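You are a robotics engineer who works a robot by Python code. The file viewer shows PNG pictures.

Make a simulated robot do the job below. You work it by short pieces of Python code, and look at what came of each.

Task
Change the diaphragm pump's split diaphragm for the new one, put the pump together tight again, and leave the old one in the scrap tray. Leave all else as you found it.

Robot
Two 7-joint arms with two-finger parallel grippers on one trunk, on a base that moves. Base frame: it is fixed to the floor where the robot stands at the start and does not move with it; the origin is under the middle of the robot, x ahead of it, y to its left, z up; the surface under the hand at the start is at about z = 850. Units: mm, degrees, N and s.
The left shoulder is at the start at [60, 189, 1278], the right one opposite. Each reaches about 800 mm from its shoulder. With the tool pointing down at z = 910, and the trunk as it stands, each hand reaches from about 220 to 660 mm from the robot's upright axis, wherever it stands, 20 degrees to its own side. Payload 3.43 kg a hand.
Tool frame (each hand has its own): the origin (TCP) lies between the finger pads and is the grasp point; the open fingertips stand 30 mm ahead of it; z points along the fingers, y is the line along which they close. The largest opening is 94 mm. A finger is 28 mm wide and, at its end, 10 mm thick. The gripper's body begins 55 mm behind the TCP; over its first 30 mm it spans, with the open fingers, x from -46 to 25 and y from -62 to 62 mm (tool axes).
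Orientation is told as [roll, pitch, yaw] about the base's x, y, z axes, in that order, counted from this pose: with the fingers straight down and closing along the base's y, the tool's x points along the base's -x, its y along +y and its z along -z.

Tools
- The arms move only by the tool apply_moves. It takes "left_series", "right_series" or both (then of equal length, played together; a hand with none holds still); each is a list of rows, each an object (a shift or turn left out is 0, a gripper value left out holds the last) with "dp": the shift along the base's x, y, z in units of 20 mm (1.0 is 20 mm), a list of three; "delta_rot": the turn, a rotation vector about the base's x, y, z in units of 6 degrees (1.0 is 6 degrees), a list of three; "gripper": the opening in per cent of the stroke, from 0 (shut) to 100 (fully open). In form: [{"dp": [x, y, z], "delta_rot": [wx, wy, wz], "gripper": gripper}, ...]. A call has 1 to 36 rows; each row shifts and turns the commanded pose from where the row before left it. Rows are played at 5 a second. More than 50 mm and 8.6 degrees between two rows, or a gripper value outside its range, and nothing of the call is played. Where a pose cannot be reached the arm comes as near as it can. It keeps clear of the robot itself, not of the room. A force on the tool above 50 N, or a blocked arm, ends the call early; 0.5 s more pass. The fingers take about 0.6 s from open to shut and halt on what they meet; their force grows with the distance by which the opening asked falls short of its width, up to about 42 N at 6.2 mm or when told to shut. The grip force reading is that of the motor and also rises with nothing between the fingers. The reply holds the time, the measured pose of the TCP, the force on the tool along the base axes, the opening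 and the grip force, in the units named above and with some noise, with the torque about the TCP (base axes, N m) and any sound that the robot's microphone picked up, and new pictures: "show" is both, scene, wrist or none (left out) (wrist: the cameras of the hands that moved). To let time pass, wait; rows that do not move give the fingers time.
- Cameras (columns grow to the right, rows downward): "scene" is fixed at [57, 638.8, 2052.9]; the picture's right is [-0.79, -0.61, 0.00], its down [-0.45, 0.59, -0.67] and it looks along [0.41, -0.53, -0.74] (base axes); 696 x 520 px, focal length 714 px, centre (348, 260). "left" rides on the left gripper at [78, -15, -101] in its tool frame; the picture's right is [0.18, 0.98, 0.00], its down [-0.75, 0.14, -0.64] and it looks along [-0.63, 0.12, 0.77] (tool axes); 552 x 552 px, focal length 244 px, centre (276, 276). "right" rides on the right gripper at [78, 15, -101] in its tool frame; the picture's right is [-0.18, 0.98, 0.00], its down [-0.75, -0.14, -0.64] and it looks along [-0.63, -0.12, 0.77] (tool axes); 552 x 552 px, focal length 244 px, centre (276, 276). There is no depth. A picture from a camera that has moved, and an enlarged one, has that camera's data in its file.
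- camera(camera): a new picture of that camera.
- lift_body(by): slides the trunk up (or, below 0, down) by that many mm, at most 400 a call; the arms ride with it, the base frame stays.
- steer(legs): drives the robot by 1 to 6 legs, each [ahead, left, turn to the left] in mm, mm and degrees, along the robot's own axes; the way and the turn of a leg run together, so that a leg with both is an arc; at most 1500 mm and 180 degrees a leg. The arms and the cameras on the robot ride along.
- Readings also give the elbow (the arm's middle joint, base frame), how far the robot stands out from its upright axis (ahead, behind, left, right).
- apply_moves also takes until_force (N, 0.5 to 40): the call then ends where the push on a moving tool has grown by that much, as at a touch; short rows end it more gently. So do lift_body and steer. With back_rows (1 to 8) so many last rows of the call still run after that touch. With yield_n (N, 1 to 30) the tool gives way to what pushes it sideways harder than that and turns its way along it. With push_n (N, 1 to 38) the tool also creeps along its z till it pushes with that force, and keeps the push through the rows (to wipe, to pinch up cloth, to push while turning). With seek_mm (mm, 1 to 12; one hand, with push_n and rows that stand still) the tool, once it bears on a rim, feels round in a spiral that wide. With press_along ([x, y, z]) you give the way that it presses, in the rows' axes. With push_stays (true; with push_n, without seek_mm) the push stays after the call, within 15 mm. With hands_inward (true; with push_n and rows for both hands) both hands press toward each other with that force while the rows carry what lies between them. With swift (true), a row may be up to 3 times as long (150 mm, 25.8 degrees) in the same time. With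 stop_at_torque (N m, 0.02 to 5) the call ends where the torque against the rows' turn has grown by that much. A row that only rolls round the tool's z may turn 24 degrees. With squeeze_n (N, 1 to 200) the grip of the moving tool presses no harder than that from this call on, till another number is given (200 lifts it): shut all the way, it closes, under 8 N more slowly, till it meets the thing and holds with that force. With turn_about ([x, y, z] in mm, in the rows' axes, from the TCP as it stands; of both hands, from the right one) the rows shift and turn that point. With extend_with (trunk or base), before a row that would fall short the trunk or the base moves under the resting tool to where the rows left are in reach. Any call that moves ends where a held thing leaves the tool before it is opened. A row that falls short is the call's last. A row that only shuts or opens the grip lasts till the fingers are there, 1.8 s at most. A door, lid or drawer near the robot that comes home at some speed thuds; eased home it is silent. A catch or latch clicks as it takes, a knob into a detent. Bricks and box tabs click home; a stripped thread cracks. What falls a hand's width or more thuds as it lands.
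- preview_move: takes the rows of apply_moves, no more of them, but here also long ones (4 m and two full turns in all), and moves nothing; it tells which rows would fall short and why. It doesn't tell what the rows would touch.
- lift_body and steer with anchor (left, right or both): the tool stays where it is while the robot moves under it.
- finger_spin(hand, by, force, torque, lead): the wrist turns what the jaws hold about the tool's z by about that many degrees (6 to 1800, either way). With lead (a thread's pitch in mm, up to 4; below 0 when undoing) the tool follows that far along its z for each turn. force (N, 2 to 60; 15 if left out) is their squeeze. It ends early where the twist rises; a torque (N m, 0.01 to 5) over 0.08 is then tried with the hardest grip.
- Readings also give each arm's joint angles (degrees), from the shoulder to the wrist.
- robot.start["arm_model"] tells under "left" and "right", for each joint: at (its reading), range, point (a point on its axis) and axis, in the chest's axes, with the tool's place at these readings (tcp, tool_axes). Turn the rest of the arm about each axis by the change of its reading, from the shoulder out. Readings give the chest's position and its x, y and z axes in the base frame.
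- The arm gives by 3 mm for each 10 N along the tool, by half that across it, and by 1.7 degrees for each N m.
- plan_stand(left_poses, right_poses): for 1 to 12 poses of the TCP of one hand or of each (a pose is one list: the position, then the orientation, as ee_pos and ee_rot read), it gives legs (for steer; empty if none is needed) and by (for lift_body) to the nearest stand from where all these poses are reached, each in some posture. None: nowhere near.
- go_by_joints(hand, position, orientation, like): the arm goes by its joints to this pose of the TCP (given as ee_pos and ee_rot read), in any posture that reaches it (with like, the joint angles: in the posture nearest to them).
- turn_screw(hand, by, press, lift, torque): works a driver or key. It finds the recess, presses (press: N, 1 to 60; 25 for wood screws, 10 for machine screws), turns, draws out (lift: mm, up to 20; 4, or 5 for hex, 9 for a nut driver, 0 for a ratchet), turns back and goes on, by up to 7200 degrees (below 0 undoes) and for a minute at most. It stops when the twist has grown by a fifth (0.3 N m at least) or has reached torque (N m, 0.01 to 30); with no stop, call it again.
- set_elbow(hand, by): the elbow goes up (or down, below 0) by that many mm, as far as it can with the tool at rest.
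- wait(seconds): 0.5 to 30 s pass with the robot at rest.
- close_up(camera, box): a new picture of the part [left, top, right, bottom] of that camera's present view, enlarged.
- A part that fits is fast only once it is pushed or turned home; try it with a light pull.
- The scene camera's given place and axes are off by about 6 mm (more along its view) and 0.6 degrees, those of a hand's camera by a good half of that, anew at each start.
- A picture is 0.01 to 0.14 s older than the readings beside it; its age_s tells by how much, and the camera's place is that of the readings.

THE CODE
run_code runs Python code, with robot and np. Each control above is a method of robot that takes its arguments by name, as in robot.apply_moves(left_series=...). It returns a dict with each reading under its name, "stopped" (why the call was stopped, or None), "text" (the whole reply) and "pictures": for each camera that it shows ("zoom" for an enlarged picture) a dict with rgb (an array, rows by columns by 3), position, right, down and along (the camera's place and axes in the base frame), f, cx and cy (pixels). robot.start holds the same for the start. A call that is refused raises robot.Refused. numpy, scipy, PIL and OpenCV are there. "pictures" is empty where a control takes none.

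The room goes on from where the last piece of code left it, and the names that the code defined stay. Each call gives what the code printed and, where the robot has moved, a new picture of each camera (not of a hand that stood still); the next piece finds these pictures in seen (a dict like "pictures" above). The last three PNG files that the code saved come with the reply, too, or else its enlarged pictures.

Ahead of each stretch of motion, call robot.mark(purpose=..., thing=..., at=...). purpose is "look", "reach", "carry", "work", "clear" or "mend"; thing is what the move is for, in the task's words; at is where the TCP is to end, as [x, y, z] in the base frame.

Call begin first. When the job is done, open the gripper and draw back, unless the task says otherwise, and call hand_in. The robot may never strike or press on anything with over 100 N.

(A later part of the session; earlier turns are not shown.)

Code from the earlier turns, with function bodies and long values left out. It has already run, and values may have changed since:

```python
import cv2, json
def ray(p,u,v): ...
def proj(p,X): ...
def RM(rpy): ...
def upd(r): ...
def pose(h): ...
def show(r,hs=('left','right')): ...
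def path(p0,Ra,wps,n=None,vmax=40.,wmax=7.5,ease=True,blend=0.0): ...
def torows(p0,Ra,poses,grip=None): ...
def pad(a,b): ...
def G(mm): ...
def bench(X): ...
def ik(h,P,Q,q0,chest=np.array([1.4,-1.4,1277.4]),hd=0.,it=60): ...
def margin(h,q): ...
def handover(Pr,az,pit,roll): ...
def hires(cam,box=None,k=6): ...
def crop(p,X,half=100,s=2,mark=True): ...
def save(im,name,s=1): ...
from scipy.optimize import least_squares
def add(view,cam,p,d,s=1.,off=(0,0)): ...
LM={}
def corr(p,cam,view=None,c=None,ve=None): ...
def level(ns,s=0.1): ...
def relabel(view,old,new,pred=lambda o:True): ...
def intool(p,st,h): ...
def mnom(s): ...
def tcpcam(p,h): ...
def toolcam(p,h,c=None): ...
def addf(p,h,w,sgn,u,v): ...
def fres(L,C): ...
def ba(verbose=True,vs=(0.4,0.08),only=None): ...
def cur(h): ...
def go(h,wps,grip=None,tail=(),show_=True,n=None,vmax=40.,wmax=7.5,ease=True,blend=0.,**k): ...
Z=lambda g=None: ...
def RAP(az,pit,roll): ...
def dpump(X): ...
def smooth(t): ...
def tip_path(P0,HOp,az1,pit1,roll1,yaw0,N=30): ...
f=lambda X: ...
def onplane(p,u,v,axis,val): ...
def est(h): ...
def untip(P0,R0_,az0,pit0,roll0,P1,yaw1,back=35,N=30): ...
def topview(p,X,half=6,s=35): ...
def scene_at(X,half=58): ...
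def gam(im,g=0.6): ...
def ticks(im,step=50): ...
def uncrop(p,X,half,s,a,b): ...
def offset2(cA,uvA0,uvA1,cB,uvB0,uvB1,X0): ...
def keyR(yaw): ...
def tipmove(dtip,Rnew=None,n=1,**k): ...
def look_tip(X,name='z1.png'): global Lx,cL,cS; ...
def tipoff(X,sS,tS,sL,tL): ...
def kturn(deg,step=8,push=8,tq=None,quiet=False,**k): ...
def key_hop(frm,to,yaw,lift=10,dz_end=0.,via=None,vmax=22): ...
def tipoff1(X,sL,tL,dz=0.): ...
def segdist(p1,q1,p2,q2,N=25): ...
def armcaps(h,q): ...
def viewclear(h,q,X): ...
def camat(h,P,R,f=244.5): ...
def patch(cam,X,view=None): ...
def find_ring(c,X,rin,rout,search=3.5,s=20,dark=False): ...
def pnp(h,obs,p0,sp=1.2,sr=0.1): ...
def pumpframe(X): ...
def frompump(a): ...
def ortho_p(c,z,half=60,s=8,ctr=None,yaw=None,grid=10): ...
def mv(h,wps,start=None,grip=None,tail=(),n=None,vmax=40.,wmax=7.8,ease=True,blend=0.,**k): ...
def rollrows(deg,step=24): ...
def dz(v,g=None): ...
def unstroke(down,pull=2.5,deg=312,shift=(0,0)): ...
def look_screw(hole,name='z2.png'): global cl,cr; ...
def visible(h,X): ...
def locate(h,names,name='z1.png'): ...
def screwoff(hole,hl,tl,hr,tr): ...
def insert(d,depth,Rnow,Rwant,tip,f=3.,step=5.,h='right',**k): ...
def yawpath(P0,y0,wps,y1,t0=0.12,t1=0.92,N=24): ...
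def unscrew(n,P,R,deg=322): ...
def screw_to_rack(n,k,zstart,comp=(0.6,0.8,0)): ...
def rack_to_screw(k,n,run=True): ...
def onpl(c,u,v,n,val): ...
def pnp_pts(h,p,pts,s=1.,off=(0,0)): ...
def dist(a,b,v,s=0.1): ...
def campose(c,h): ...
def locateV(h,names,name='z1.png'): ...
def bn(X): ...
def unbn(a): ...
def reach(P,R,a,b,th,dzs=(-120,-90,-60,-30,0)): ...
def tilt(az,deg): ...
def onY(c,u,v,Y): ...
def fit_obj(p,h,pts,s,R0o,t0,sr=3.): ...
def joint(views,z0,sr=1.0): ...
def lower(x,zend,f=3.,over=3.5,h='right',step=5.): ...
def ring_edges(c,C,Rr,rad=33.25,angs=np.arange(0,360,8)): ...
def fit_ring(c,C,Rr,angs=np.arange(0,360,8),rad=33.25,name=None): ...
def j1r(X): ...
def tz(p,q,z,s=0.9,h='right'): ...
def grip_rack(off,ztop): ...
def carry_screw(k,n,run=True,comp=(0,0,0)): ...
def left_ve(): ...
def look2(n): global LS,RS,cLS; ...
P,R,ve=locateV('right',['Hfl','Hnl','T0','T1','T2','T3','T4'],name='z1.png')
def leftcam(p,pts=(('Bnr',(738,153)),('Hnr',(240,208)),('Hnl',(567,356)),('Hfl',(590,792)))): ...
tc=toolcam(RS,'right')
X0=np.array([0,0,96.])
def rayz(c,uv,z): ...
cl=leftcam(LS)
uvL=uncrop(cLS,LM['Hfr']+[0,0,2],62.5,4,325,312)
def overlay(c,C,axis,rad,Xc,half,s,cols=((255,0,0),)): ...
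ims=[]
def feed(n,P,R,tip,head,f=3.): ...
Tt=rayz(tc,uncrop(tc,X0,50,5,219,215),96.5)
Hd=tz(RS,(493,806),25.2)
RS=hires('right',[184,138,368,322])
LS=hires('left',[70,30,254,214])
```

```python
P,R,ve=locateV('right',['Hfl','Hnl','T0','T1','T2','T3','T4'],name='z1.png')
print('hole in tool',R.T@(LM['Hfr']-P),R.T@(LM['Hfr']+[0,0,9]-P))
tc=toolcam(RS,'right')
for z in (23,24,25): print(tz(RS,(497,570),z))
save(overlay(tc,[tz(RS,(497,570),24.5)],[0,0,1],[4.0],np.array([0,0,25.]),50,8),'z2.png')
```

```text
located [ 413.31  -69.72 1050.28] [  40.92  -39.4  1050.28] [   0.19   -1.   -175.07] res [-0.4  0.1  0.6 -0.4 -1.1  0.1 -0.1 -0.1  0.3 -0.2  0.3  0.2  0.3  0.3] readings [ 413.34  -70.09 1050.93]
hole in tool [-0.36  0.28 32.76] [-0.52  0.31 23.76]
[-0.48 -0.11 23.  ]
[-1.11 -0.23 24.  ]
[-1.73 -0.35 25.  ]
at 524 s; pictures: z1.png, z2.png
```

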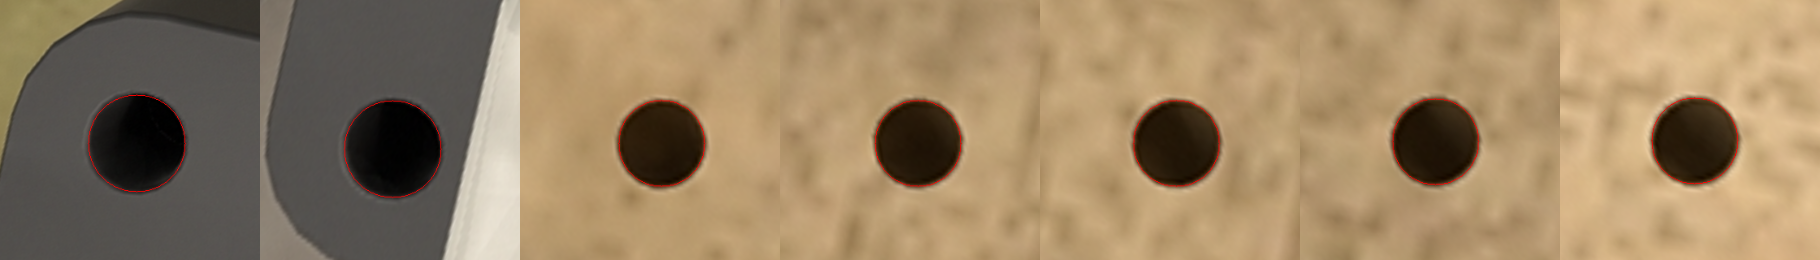

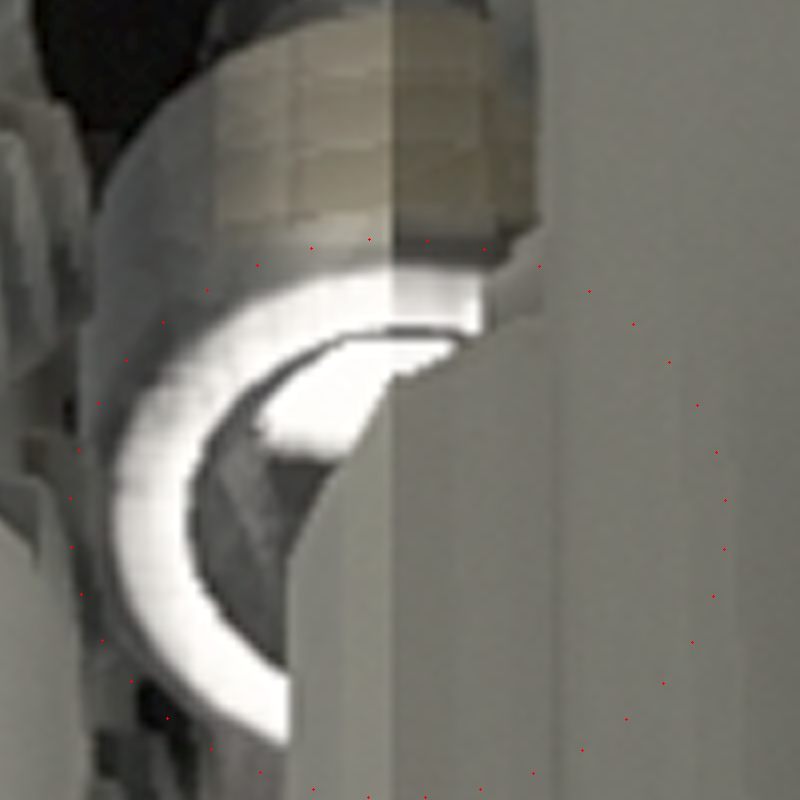

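```python
def first_stroke(n,P,R,push=0.8,deg=322):
    s=R.T@(LM[n]+[0,0,8]-P);d=R@np.array([s[0],s[1],0])*0.7
    w=np.degrees(np.cross(R[:,2],[0,0,-1.]))
    dp=d-np.cross(np.radians(w),R@np.array([0,0,27.]));dp[2]=-push
    robot.mark(purpose='work',thing='head screw '+n[1:],at=(LM[n]+[0,0,31]).tolist())
    rows=[{'dp':(dp/20).tolist(),'delta_rot':(w/6).tolist()}]+rollrows(-deg)
    r=upd(robot.apply_moves(right_series=rows));show(r,('right',));return r
def stroke(up,down,deg=322,**k):
    rows=[dz(up,G(15))]+rollrows(deg)+[Z(0),dz(-down)]+rollrows(-deg)
    r=upd(robot.apply_moves(right_series=rows,**k));show(r,('right',));return r
print(robot.preview_move(right_series=rollrows(-322))['text'])
r=first_stroke('Hfr',P,R);print(r['text'])
RS=hires('right',[184,138,368,322]);save(RS,'z1.png',0.9)
```

```text
every row is in reach
t 527.8 stopped: None
  right [412.7, -68.5, 1051.0] [-0.2, 0.1, -137.4] F [0.5, 6.5, -0.8] T [0.22, 0.01, -0.02] w 6.9 gf 42.1 j [-23.8, 19.8, 35.2, 100.6, 0.4, 24.2, 160.8]
t: 527.8
left_ee_pos: [404.8, 201.2, 1139.7]
left_ee_rot: [-27.8, -3.9, -7.8]
left_force: [-0.3, 0.5, -0.3]
left_wrist_torque: [0.03, -0.02, -0.02]
left_width: 3.0
left_finger_force: 42.0
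left_joint angles: [22.8, 5.6, 39.3, 100.0, 33.4, 51.9, -56.2]
left_elbow: [233.0, 227.3, 1520.6]
right_ee_pos: [412.7, -68.5, 1051.0]
right_ee_rot: [-0.2, 0.1, -137.4]
right_force: [0.5, 6.5, -0.8]
right_wrist_torque: [0.22, 0.01, -0.02]
right_width: 6.9
right_finger_force: 42.1
right_joint angles: [-23.8, 19.8, 35.2, 100.6, 0.4, 24.2, 160.8]
right_elbow: [283.0, -127.1, 1488.1]
right joints allow a turn about the tool's z of: [10.0, -330.0]
trunk travel left (down, up): [-849.0, 141.0]
robot x, y, heading: [36.2, -21.0, 0.1]
stands out: [473.0, 248.0, 382.0, 273.0]
chest position: [35.2, -20.7, 1276.4]
chest axes: [[1.0, 0.0, -0.0016], [0.0, 1.0, -0.0018], [0.0016, 0.0018, 1.0]]
at 528 s; pictures: scene, right, z1.png
```

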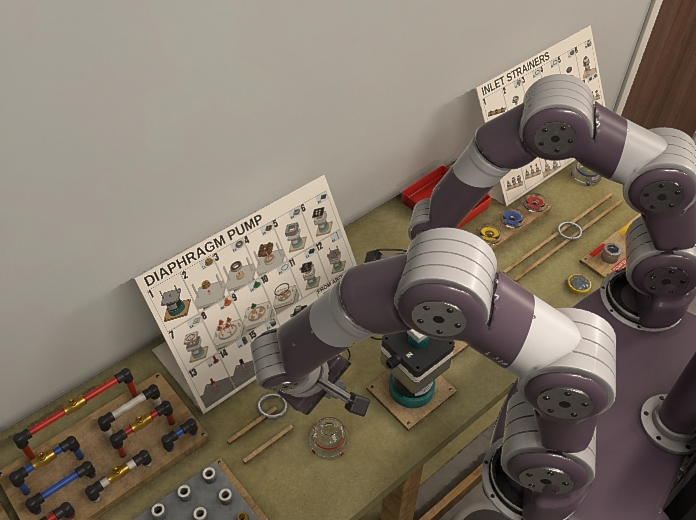

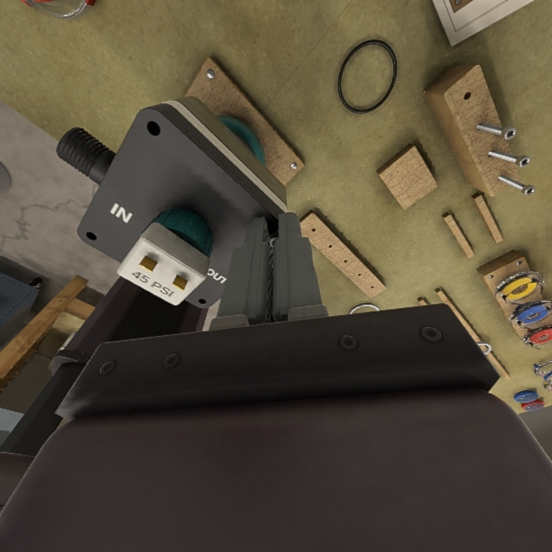

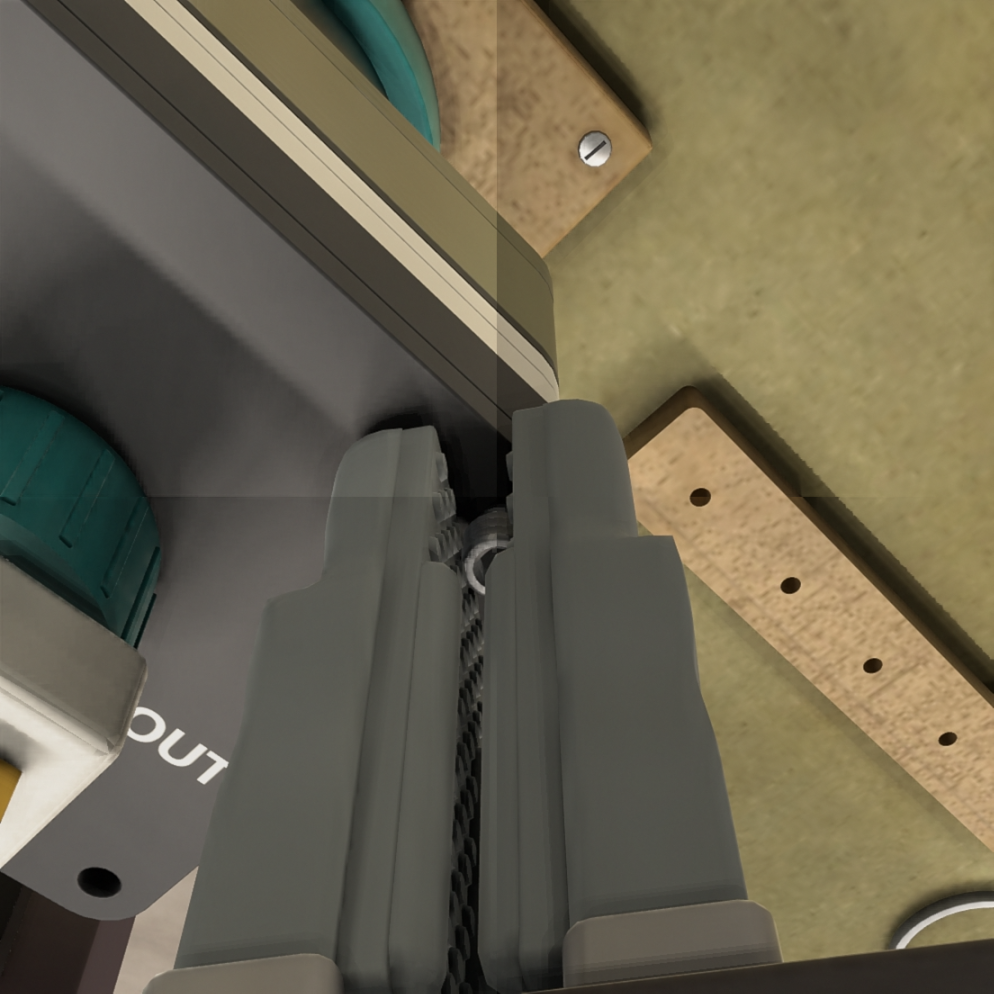

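```python
rows=[{'dp':[0,0.6/20,0.8/20],'gripper':G(15)}]+rollrows(322)+[Z()]
r=upd(robot.apply_moves(right_series=rows));show(r,('right',))
RS=hires('right',[184,138,368,322]);save(RS,'z2.png',0.9)
P,R,ve=locateV('right',['Hfl','Hnl','T0','T1','T2','T3','T4'],name=None)
print('hole in tool',R.T@(LM['Hfr']-P))
save(gam(crop(toolcam(RS,'right'),np.array([0,0,28.]),80,5,mark=False),0.7),'z1.png')
```

```text
t 532.2 stopped: None
  right [412.1, -70.2, 1050.5] [0.0, -0.1, -175.0] F [0.6, 0.2, 0.1] T [0.01, 0.02, -0.01] w 15.0 gf 0.0 j [-23.8, 19.9, 35.2, 100.2, 0.1, 24.8, -161.3]
located [ 412.27  -70.29 1049.86] [  40.03  -40.18 1049.86] [   0.11   -0.26 -174.96] res [-0.4 -0.   0.7 -0.2 -1.  -0.2 -0.   0.   0.2 -0.1  0.5  0.2  0.2  0.5] readings [ 411.98  -69.97 1049.97]
hole in tool [ 0.3  -0.14 32.33]
at 532 s; pictures: scene, right, z2.png, z1.png
```

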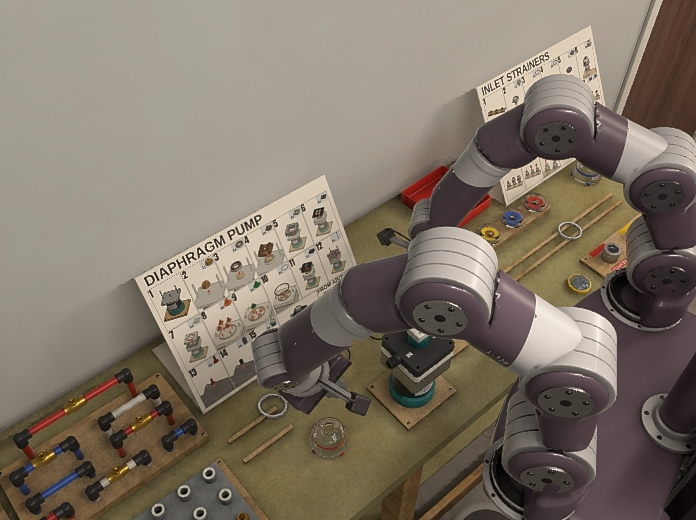

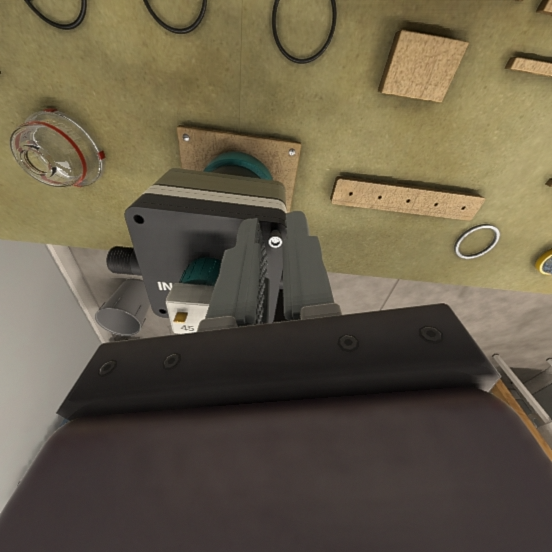

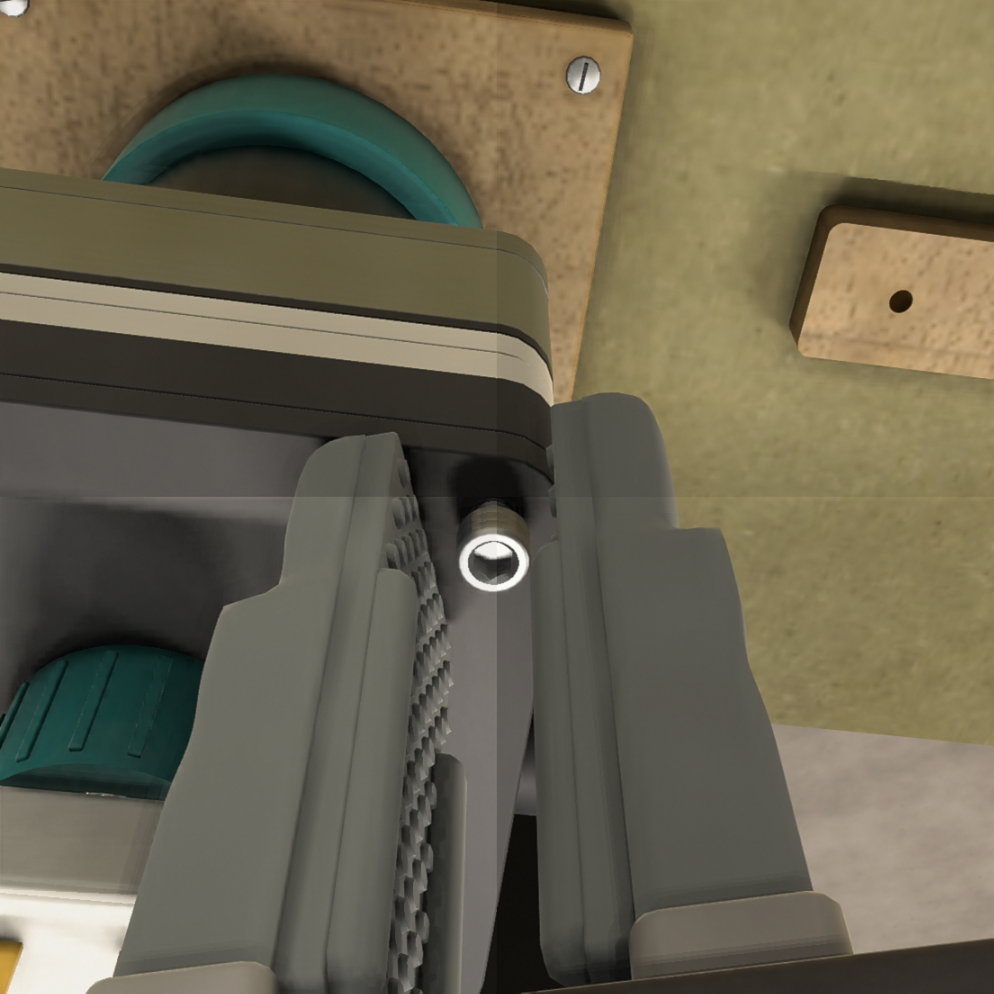

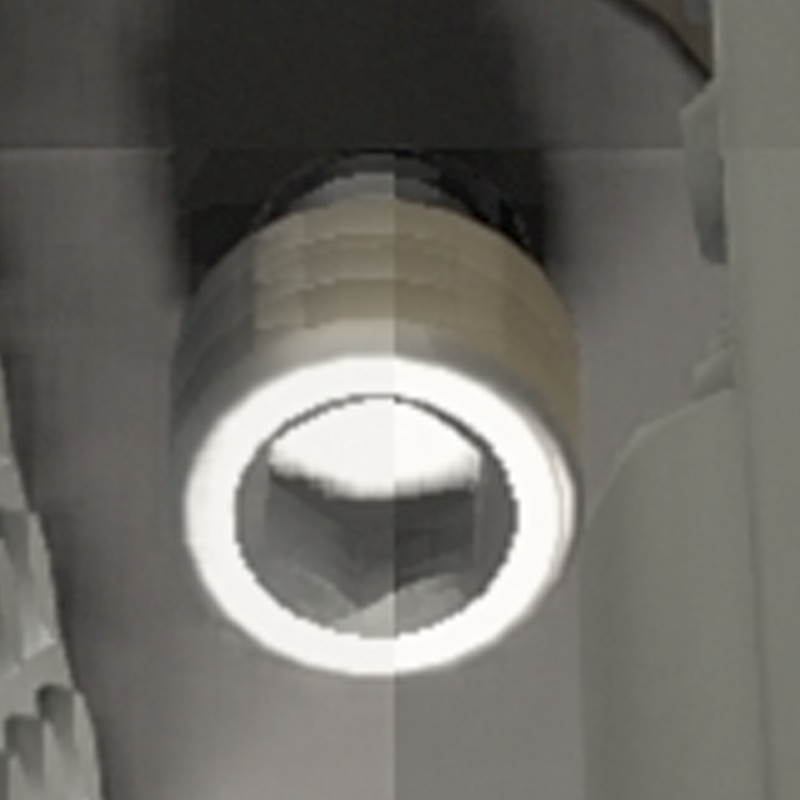

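```python
def screw_h(n,P,R,uv,p):
    tc=toolcam(p,'right')
    f=lambda h:proj(tc,R.T@(LM[n]+[0,0,h[0]]-P))-uv
    o=least_squares(f,[8.]);print('head top over the pump head',o.x,'res',o.fun,'in tool',R.T@(LM[n]+[0,0,o.x[0]]-P));return o.x[0]
tc=toolcam(RS,'right')
h1=screw_h('Hfr',P,R,np.array(uncrop(tc,np.array([0,0,28.]),80,5,375,515)),RS)
```

```text
head top over the pump head [8.95] res [2.97 0.01] in tool [ 0.26 -0.13 23.38]
at 532 s; pictures: none, as the robot has not moved
```

```python
def turn_in(down=0.4,deg=322,tq=None):
    k={'stop_at_torque':tq} if tq else {}
    r=upd(robot.apply_moves(right_series=[Z(0),dz(-down)]+rollrows(-deg),**k));show(r,('right',));return r
def turn_back(up=0.2,deg=322):
    r=upd(robot.apply_moves(right_series=[dz(up,G(15))]+rollrows(deg)));return r
r=turn_in()
for i in range(3):
    if r['stopped']: break
    r=stroke(0.2,0.4)
for i in range(2):
    if r['stopped']: break
    turn_back();r=turn_in(tq=0.1)
print(r['text'][-600:])
RS=hires('right',[184,138,368,322]);save(RS,'z2.png',0.9)
```

```text
t 536.1 stopped: None
  right [413.2, -69.6, 1051.0] [-0.2, -0.3, -137.1] F [-0.3, 3.5, 0.3] T [0.13, 0.02, -0.01] w 7.0 gf 41.8 j [-23.8, 20.0, 35.3, 100.1, 0.4, 24.9, 160.7]
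t 543.6 stopped: None
  right [413.4, -69.3, 1051.2] [-0.1, -0.5, -137.3] F [-1.0, 1.9, -0.6] T [0.13, 0.04, 0.02] w 6.9 gf 42.0 j [-23.9, 20.2, 35.0, 100.2, -0.1, 25.0, 161.3]
t 550.9 stopped: None
  right [413.0, -69.9, 1050.6] [-0.5, -0.5, -137.6] F [-4.2, 2.6, -0.4] T [0.0, 0.05, -0.02] w 6.8 gf 42.0 j [-23.7, 20.3, 35.2, 99.9, 0.5, 25.2, 160.8]
t 559.0 stopped: None
  right [413.5, -69.3, 1051.0] [-0.3, -0.3, -137.3] F [1.4, 2.1, -0.2] T [0.09, 0.03, 0.0] w 6.8 gf 42.1 j [-23.8, 20.2, 34.9, 100.2, 0.6, 24.8, 160.6]
t 566.4 stopped: stopped in row 15 (right hand): the torque grew by the amount asked; the commanded pose is now the measured one
  right [412.0, -69.4, 1048.9] [-0.1, -0.1, -77.7] F [-0.5, -0.4, -0.4] T [0.0, 0.01, -0.02] w 6.7 gf 42.0 j [-23.7, 20.1, 35.1, 100.5, 0.2, 24.3, 101.2]
ight_wrist_torque: [0.0, 0.01, -0.02]
right_width: 6.7
right_finger_force: 42.0
right_joint angles: [-23.7, 20.1, 35.1, 100.5, 0.2, 24.3, 101.2]
right_elbow: [281.4, -126.2, 1486.3]
right joints allow a turn about the tool's z of: [70.0, -270.0]
trunk travel left (down, up): [-849.0, 141.0]
robot x, y, heading: [36.1, -21.0, 0.1]
stands out: [432.0, 248.0, 381.0, 274.0]
chest position: [34.8, -21.5, 1276.9]
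chest axes: [[1.0, 0.0, -0.0012], [0.0, 1.0, -0.0007], [0.0012, 0.0007, 1.0]]
stopped in row 15 (right hand): the torque grew by the amount asked; the commanded pose is now the measured one
at 566 s; pictures: scene, right, z2.png
```

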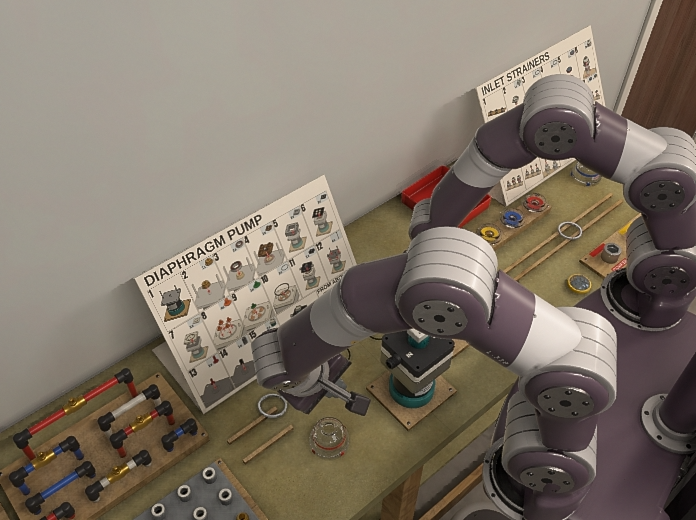

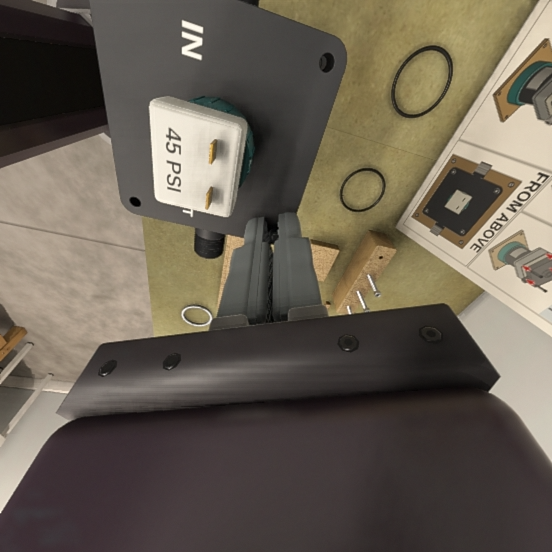

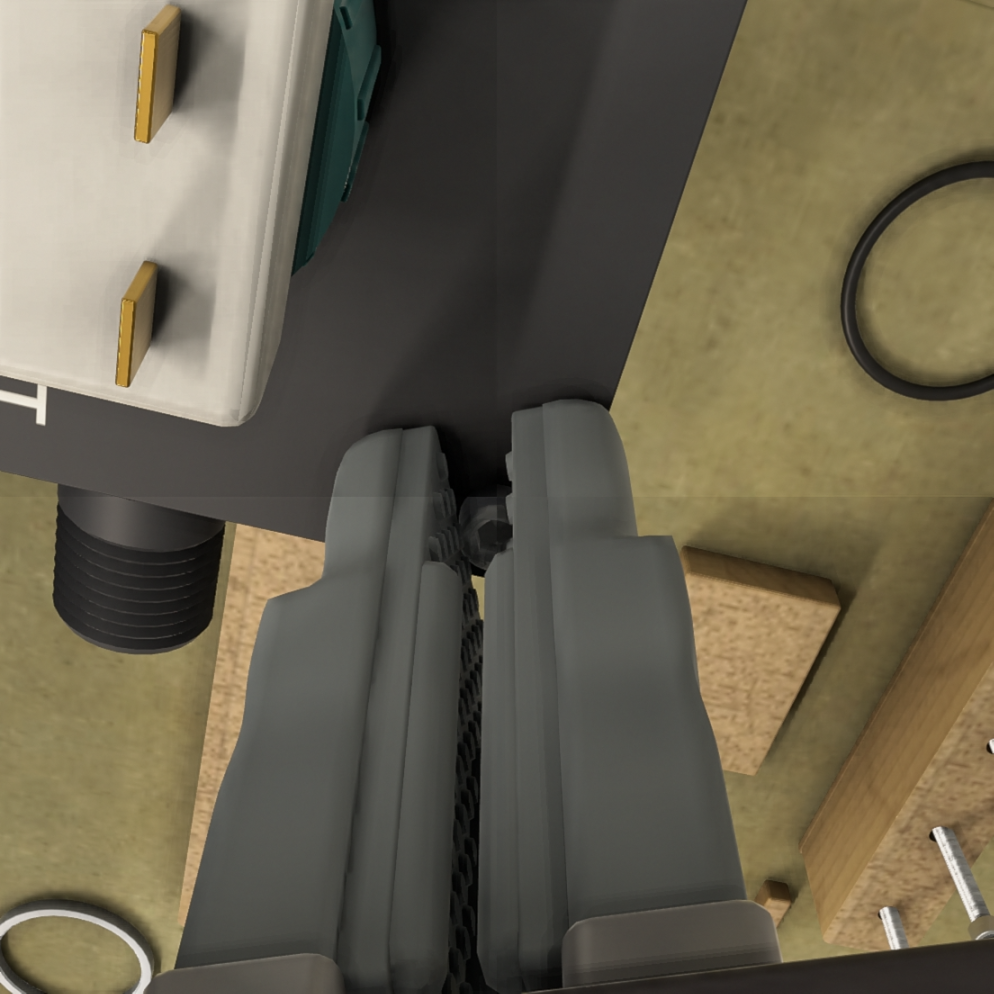

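```python
robot.mark(purpose='clear',thing='head screw fr',at=(LM['Hfr']+[0,0,55]).tolist())
r=upd(robot.apply_moves(right_series=[Z(G(16))]));show(r,('right',))
RS=hires('right',[184,138,368,322])
P,R,ve=locateV('right',['Hfl','Hnl','Hnr','T0','T1','T2','T3','T4'],name=None)
print('hole in tool',R.T@(LM['Hfr']-P))
save(gam(crop(toolcam(RS,'right'),np.array([0,0,28.]),80,5,mark=False),0.55),'z1.png')
```

```text
t 567.0 stopped: None
  right [412.3, -69.2, 1049.2] [-0.2, -0.1, -77.7] F [0.4, -0.8, -0.2] T [-0.01, 0.01, 0.01] w 15.2 gf 0.1 j [-23.8, 20.1, 35.0, 100.5, 0.1, 24.5, 101.3]
located [ 412.43  -70.65 1049.97] [  40.27  -40.5  1049.97] [  0.38  -0.52 -77.44] res [-0.3  0.1 -0.7 -0.8  8.1  9.9  4.5  7.5  1.4 -7.3 -4.3 -1.5 -1.4  0.5] readings [ 412.41  -70.15 1048.99]
hole in tool [ 0.75 -0.14 32.44]
at 567 s; pictures: scene, right, z1.png
```

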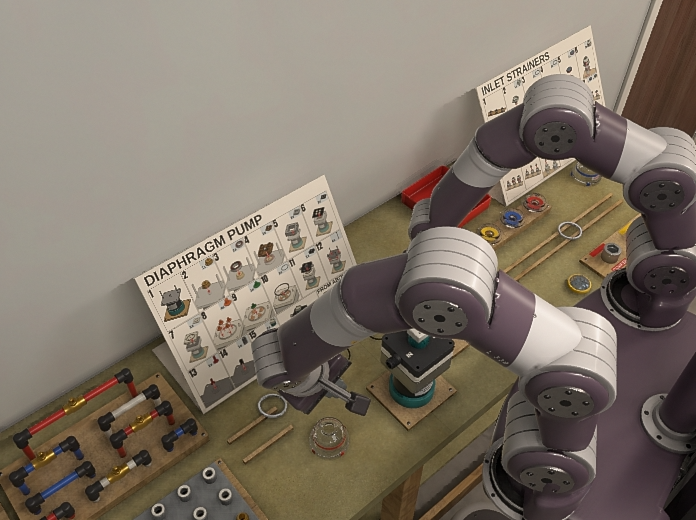

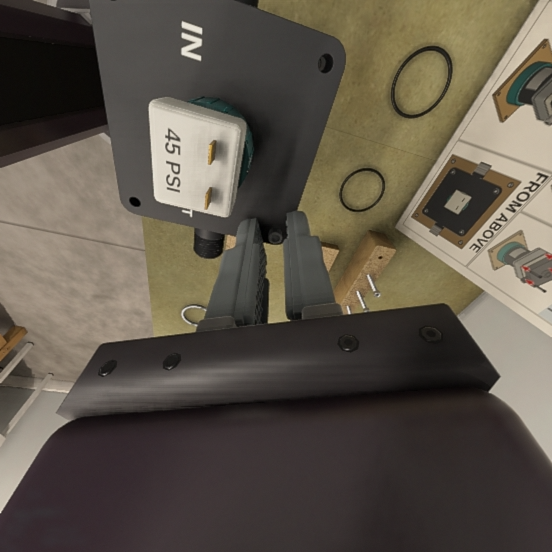

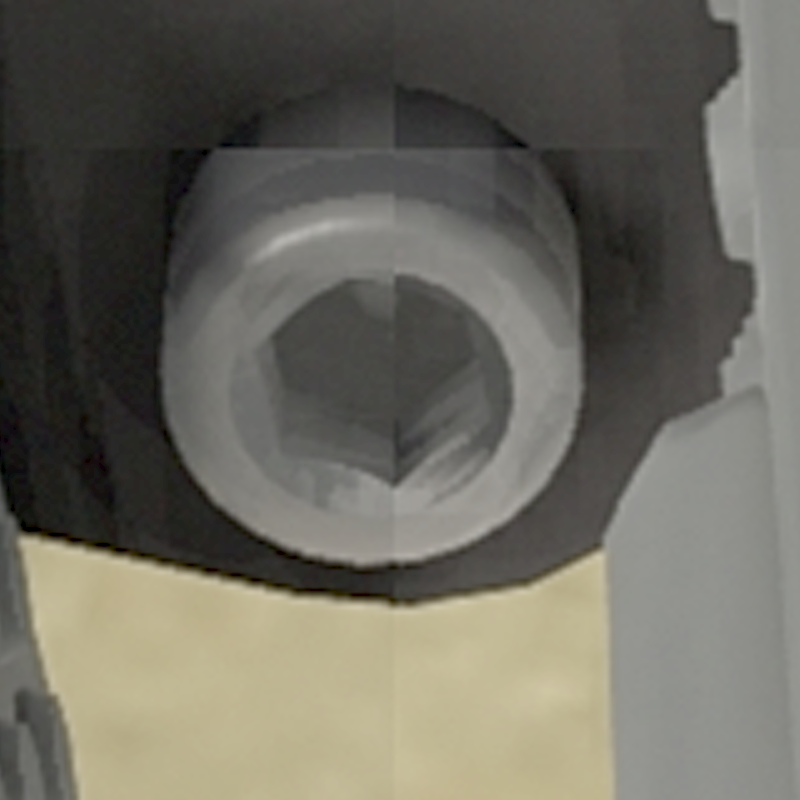

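```python
P,R,ve=locateV('right',['Hfl','Hnr','K0'],name=None);tc=toolcam(RS,'right')
screw_h('Hfr',P,R,np.array(uncrop(tc,np.array([0,0,28.]),80,5,371,391)),RS)
def to_rack(n,k,P0,y0):
    tg=LM[k]*[1,1,0]+[0,0,963.];D=(tg-P0)*[1,1,0];B=P0*[1,1,0]
    if n=='Hnl': pts=[B+[0,0,1085],B+D*0.03+[0,0,1113],B+D*0.3+[0,0,1120],B+D*0.62+[0,0,1085],B+D*0.97+[0,0,1000],tg]
    elif n=='Hfl': pts=[B+[0,0,1066],B+D*0.1+[0,0,1080],B+D*0.5+[0,0,1068],B+D*0.97+[0,0,998],tg]
    else: pts=[B+[0,0,1066],B+D*0.1+[0,0,1078],B+D*0.5+[0,0,1062],B+D*0.97+[0,0,995],tg]
    w=yawpath(P0,y0,pts,-12,0.05,0.9)
    ps=path(P0,RM([0,0,y0]),w,vmax=30,wmax=8.2 if abs(y0+12)<95 else 14,blend=0.5)
    cl_=[round(min(dpump(q+Q@np.array([a,b,c])) for a in(-14,14) for b,c in((-18,30),(18,30),(-25,0),(25,0)))) for q,Q in ps];print('clear',cl_)
    rows=torows(P0,RM([0,0,y0]),ps,G(16))+[Z(),Z()]
    pv=robot.preview_move(right_series=rows)['text'];print(len(rows),pv)
    if not(pv.startswith('every') and min(cl_[2:])>=8): return None
    robot.mark(purpose='reach',thing='head screw in the rack',at=(tg-[0,0,11]).tolist())
    r=upd(robot.apply_moves(right_series=rows,swift=abs(y0+12)>=95));show(r,('right',));return r
r=to_rack('Hfr','K3',np.array([412.4,-70.2,1049.2]),-77.6)
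RS=hires('right',[184,138,368,322]);save(RS,'z1.png',0.9)
LS=hires('left',[70,30,254,214]);save(LS,'z3.png',0.9)
```

```text
located [ 412.77  -70.81 1049.07] [  40.64  -40.58 1049.07] [ -0.21  -0.06 -77.55] res [-0.4 -0.5  0.6  0.4  0.   0.7] readings [ 412.41  -70.15 1048.99]
head top over the pump head [4.35] res [3.15 0.05] in tool [ 0.71 -0.12 27.19]
clear [10, 23, 35, 56, 78, 100, 121, 141, 163, 182, 189, 192]
14 every row is in reach
t 570.4 stopped: None
  right [528.4, -269.1, 962.7] [-0.3, 0.1, -11.9] F [0.0, -0.4, 0.6] T [0.02, 0.01, -0.02] w 15.2 gf 0.2 j [7.5, 46.5, 29.6, 75.4, -0.5, 28.6, 4.8]
at 570 s; pictures: scene, right, z1.png, z3.png
```

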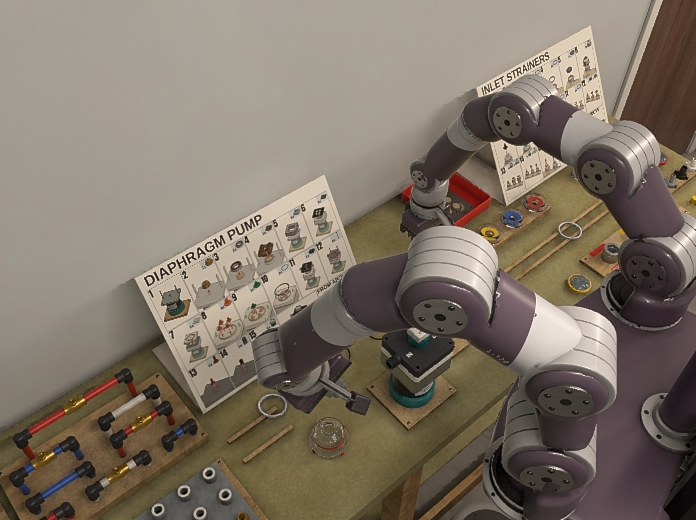

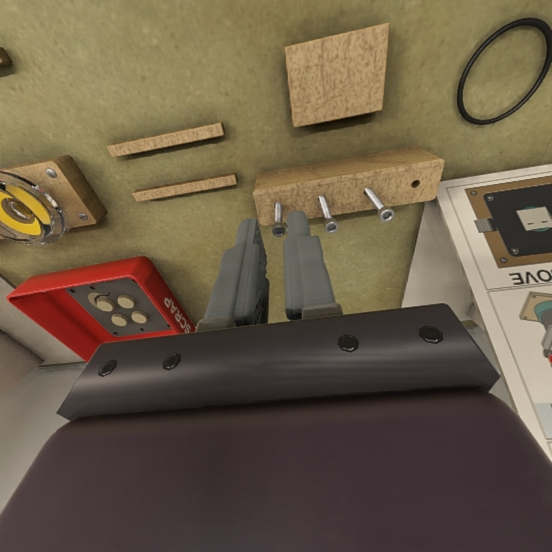

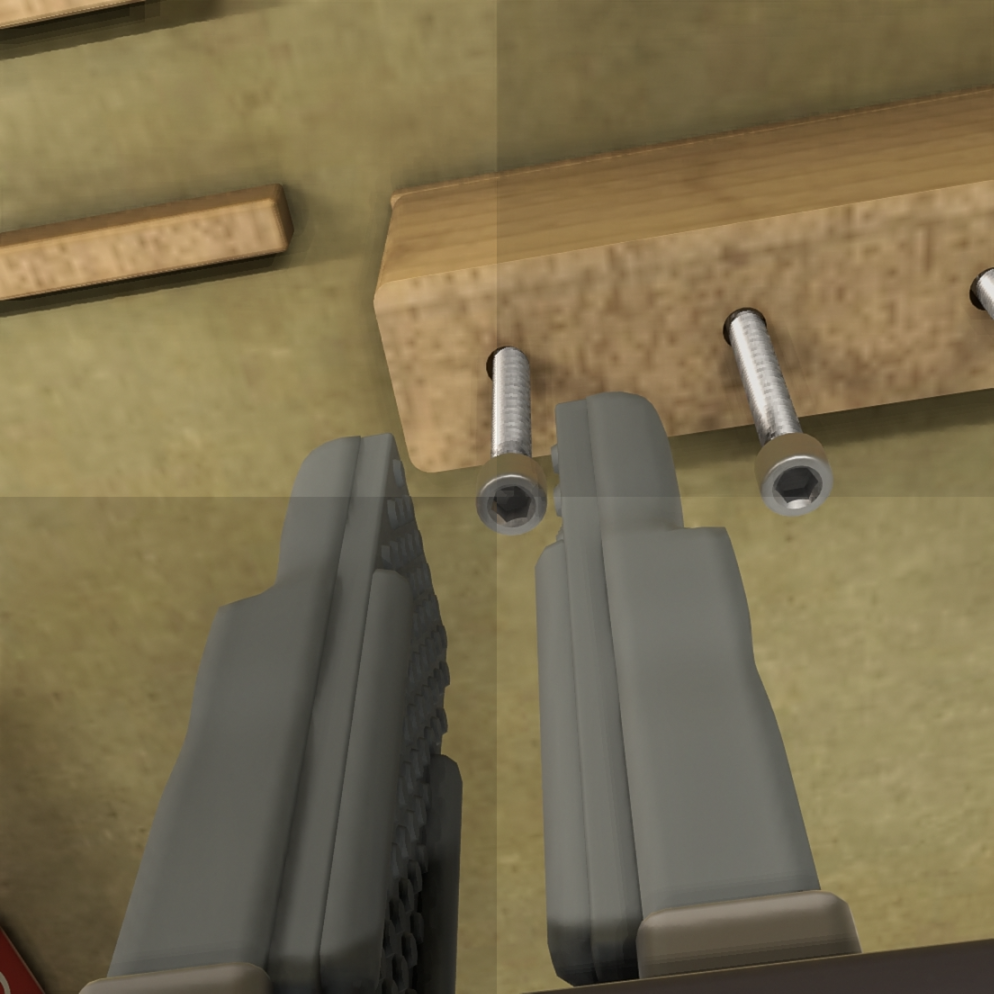

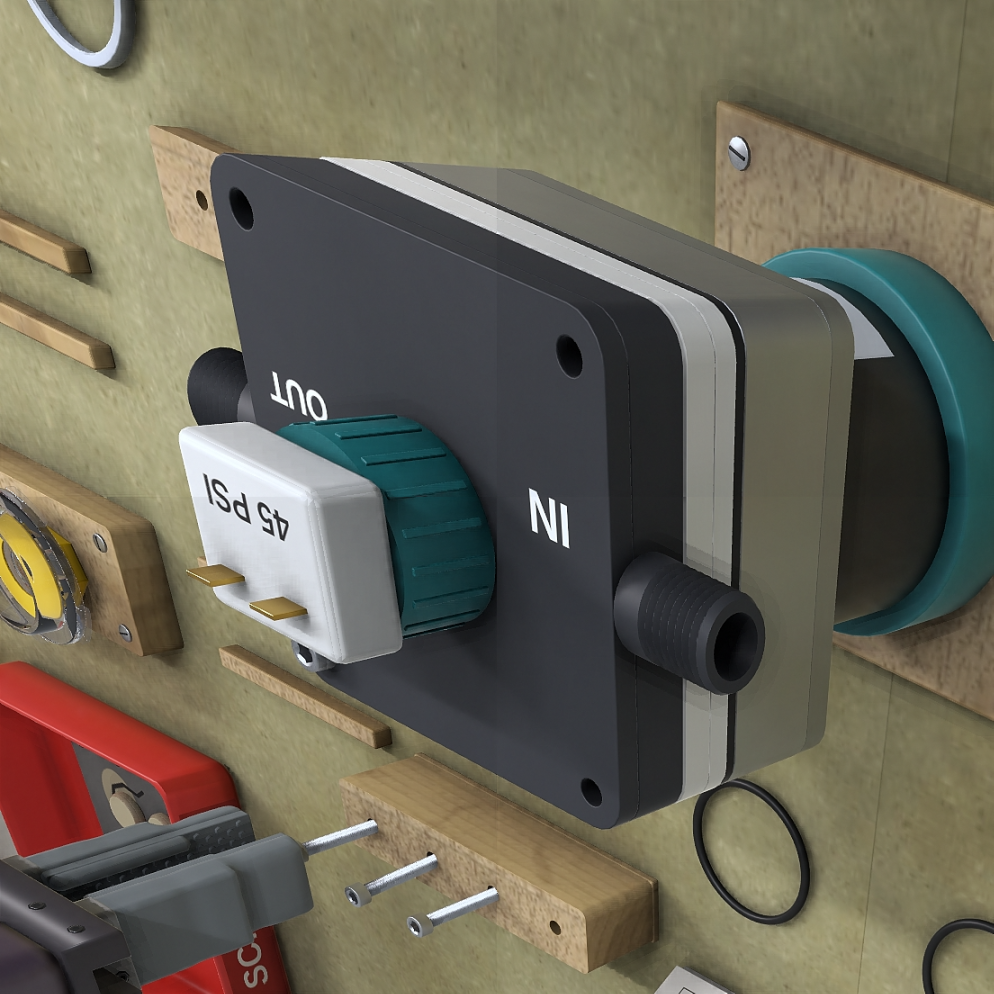

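```python
print(tz(RS,(512,503),35.8),tz(RS,(508,366),72.8))
r=grip_rack((0.0,1.5),35.8)
if 6<r['right_width']<9:
    y1=carry_screw('K3','Hnl',comp=np.array([-0.6,-1.0,1.6]))
    if y1 is not None:
        RS=hires('right',[184,92,368,276]);save(RS,'z1.png',0.9)
        look2('Hnl')
        print(robot.preview_move(right_series=[dz(-67)]+rollrows(-322))['text'])
```

```text
[ 0.05  1.68 35.8 ] [ 0.13  1.36 72.8 ]
t 572.0 stopped: None
  right [528.8, -267.5, 953.0] [-0.3, 0.2, -11.8] F [0.4, -0.9, -0.7] T [0.0, 0.02, 0.01] w 6.9 gf 42.1 j [7.2, 48.2, 29.7, 74.4, -0.5, 27.9, 5.1]
tip clear [219, 219, 219, 219, 214, 204, 187, 167, 147, 127, 108, 89, 72, 60, 58, 42, 23, 18, 16, 10, 24, 10, 0]
25 every row is in reach
t 577.1 stopped: None
  right [350.0, 28.3, 1119.5] [-0.3, 0.0, -156.5] F [0.2, -0.2, -0.4] T [-0.02, 0.0, -0.01] w 6.9 gf 42.0 j [-42.6, 11.9, 30.5, 102.5, 0.6, 34.9, -161.5]
every row is in reach
at 577 s; pictures: scene, right, z1.png, z2.png, z3.png
```

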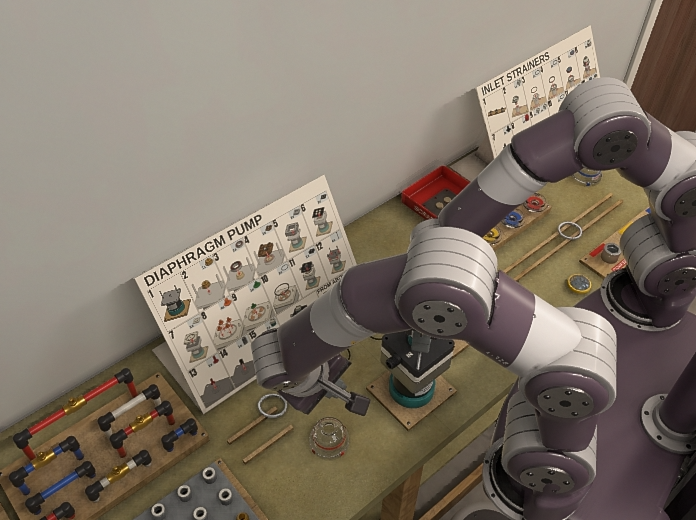

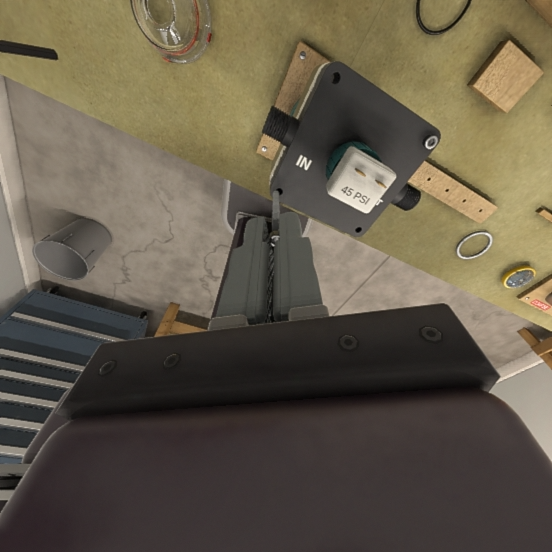

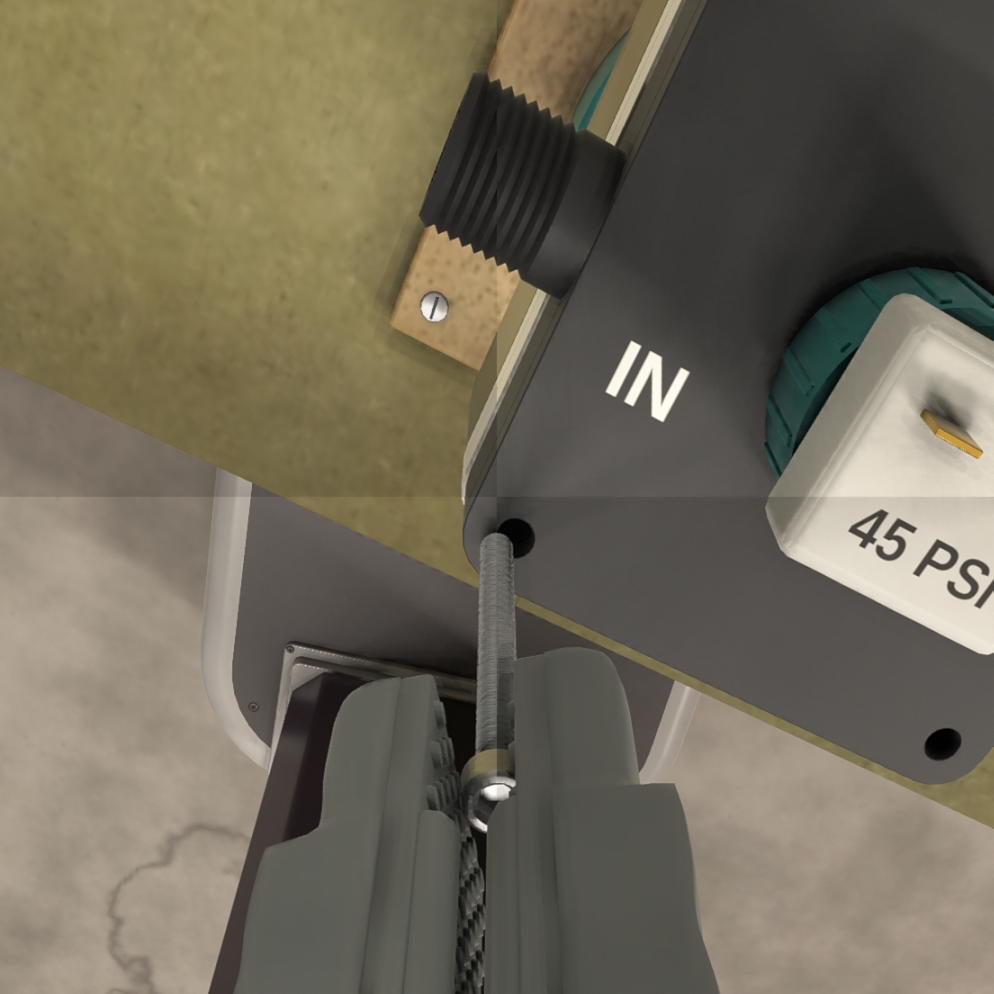

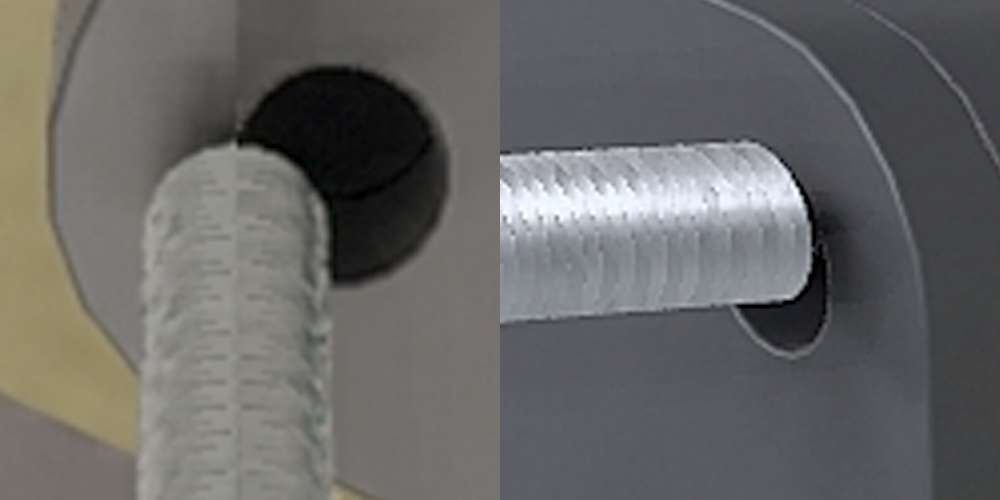

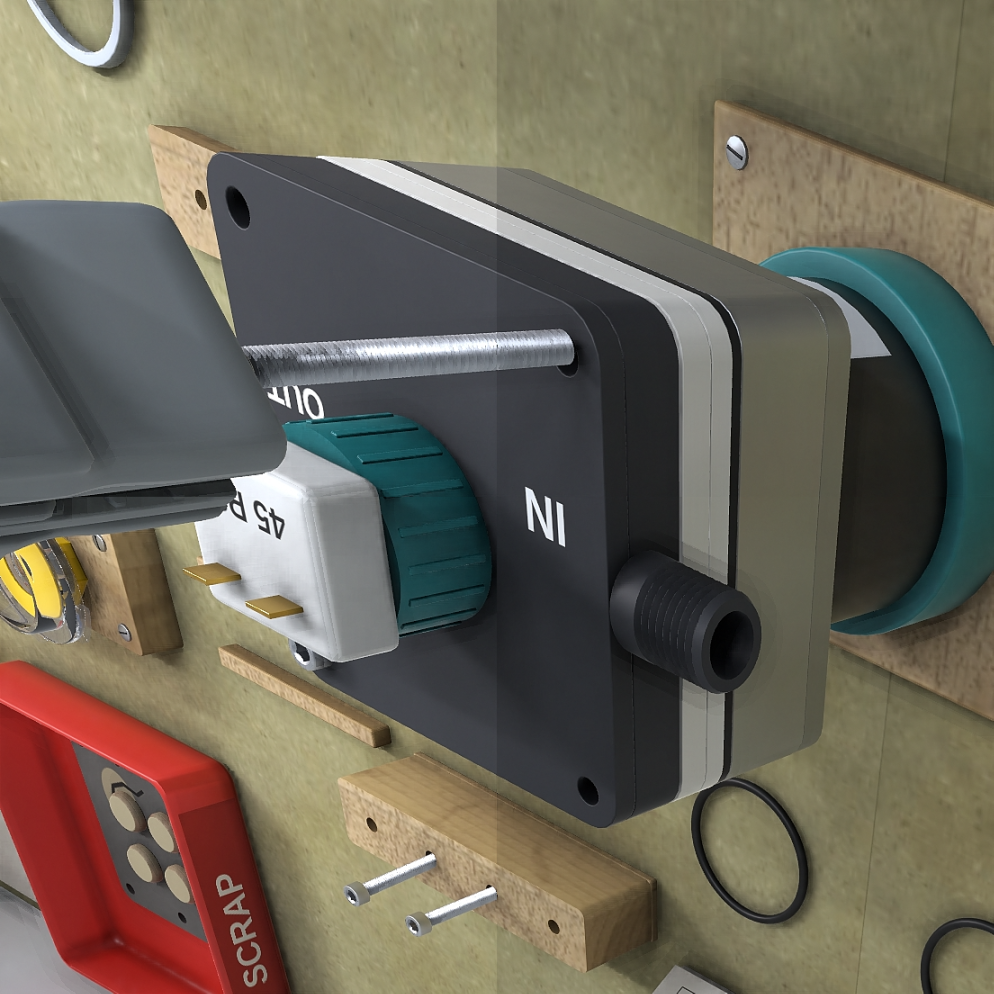

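```python
def solve_tip(n,names,tipR,holeR,lpts,tipL=None,z=96.5):
    global P,R,cl,tc
    P,R,ve=locateV('right',names,name=None);tc=toolcam(RS,'right')
    ht=R.T@(LM[n]-P);hm=rayz(tc,uncrop(tc,X0,50,5,*holeR),ht[2]);print('hole in tool',ht,'seen',hm)
    P=P-R@(hm-ht)*[1,1,0]
    cl=leftcam(LS,lpts)
    if tipL is not None:
        uvL=np.array(uncrop(cLS,LM[n]+[0,0,2],62.5,4,*tipL))
        o=least_squares(lambda q:proj(cl,P+R@rayz(tc,uncrop(tc,X0,50,5,*tipR),q[0]))-uvL,[96.5]);z=o.x[0];print('tip z',z,'res',o.fun)
    Tt=rayz(tc,uncrop(tc,X0,50,5,*tipR),z);Tw=P+R@Tt;print('tip',Tt,'off',Tw-LM[n])
    save(np.hstack([overlay(tc,[Tt,Tt-[0,0,.5],hm],[0,0,1],[2.1,2.5,3],X0,35,7),overlay(cl,[Tw,Tw+[0,0,.5],Tw+[0,0,10],LM[n]],[0,0,1],[2.1,2.5,2.5,3],LM[n]+[0,0,3],49,5)]),'z1.png')
    return Tt
Tt=solve_tip('Hnl',['Hfl','Hnr','T2','T3','T4'],(236,231),(336,177),(('Bnr',(736,152)),('Hnr',(237,206)),('Hfl',(587,790))),(271,222))
Hd=tz(RS,(494,804),25.2);print(Hd)
```

```text
located [ 350.93   27.24 1117.38] [ -41.15   41.57 1117.38] [  -0.22    0.02 -156.33] res [-0.7 -0.   1.  -0.4  0.4 -0.2 -0.   0.3 -0.4  0.3] readings [ 349.82   27.56 1118.55]
hole in tool [-0.02  2.4  99.81] seen [ 0.08  2.4  99.81]
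left res [-0.5  0.6  0.1 -0.2  0.4 -0.4  0.3 -1.   1.  -0.5 -0.1 -0.3]
tip z 97.55890633096382 res [-1.76 -2.08]
tip [-0.03 -0.38 97.56] off [-1.21  2.49  2.26]
[ 0.   -0.36 25.2 ]
at 577 s; pictures: z1.png
```

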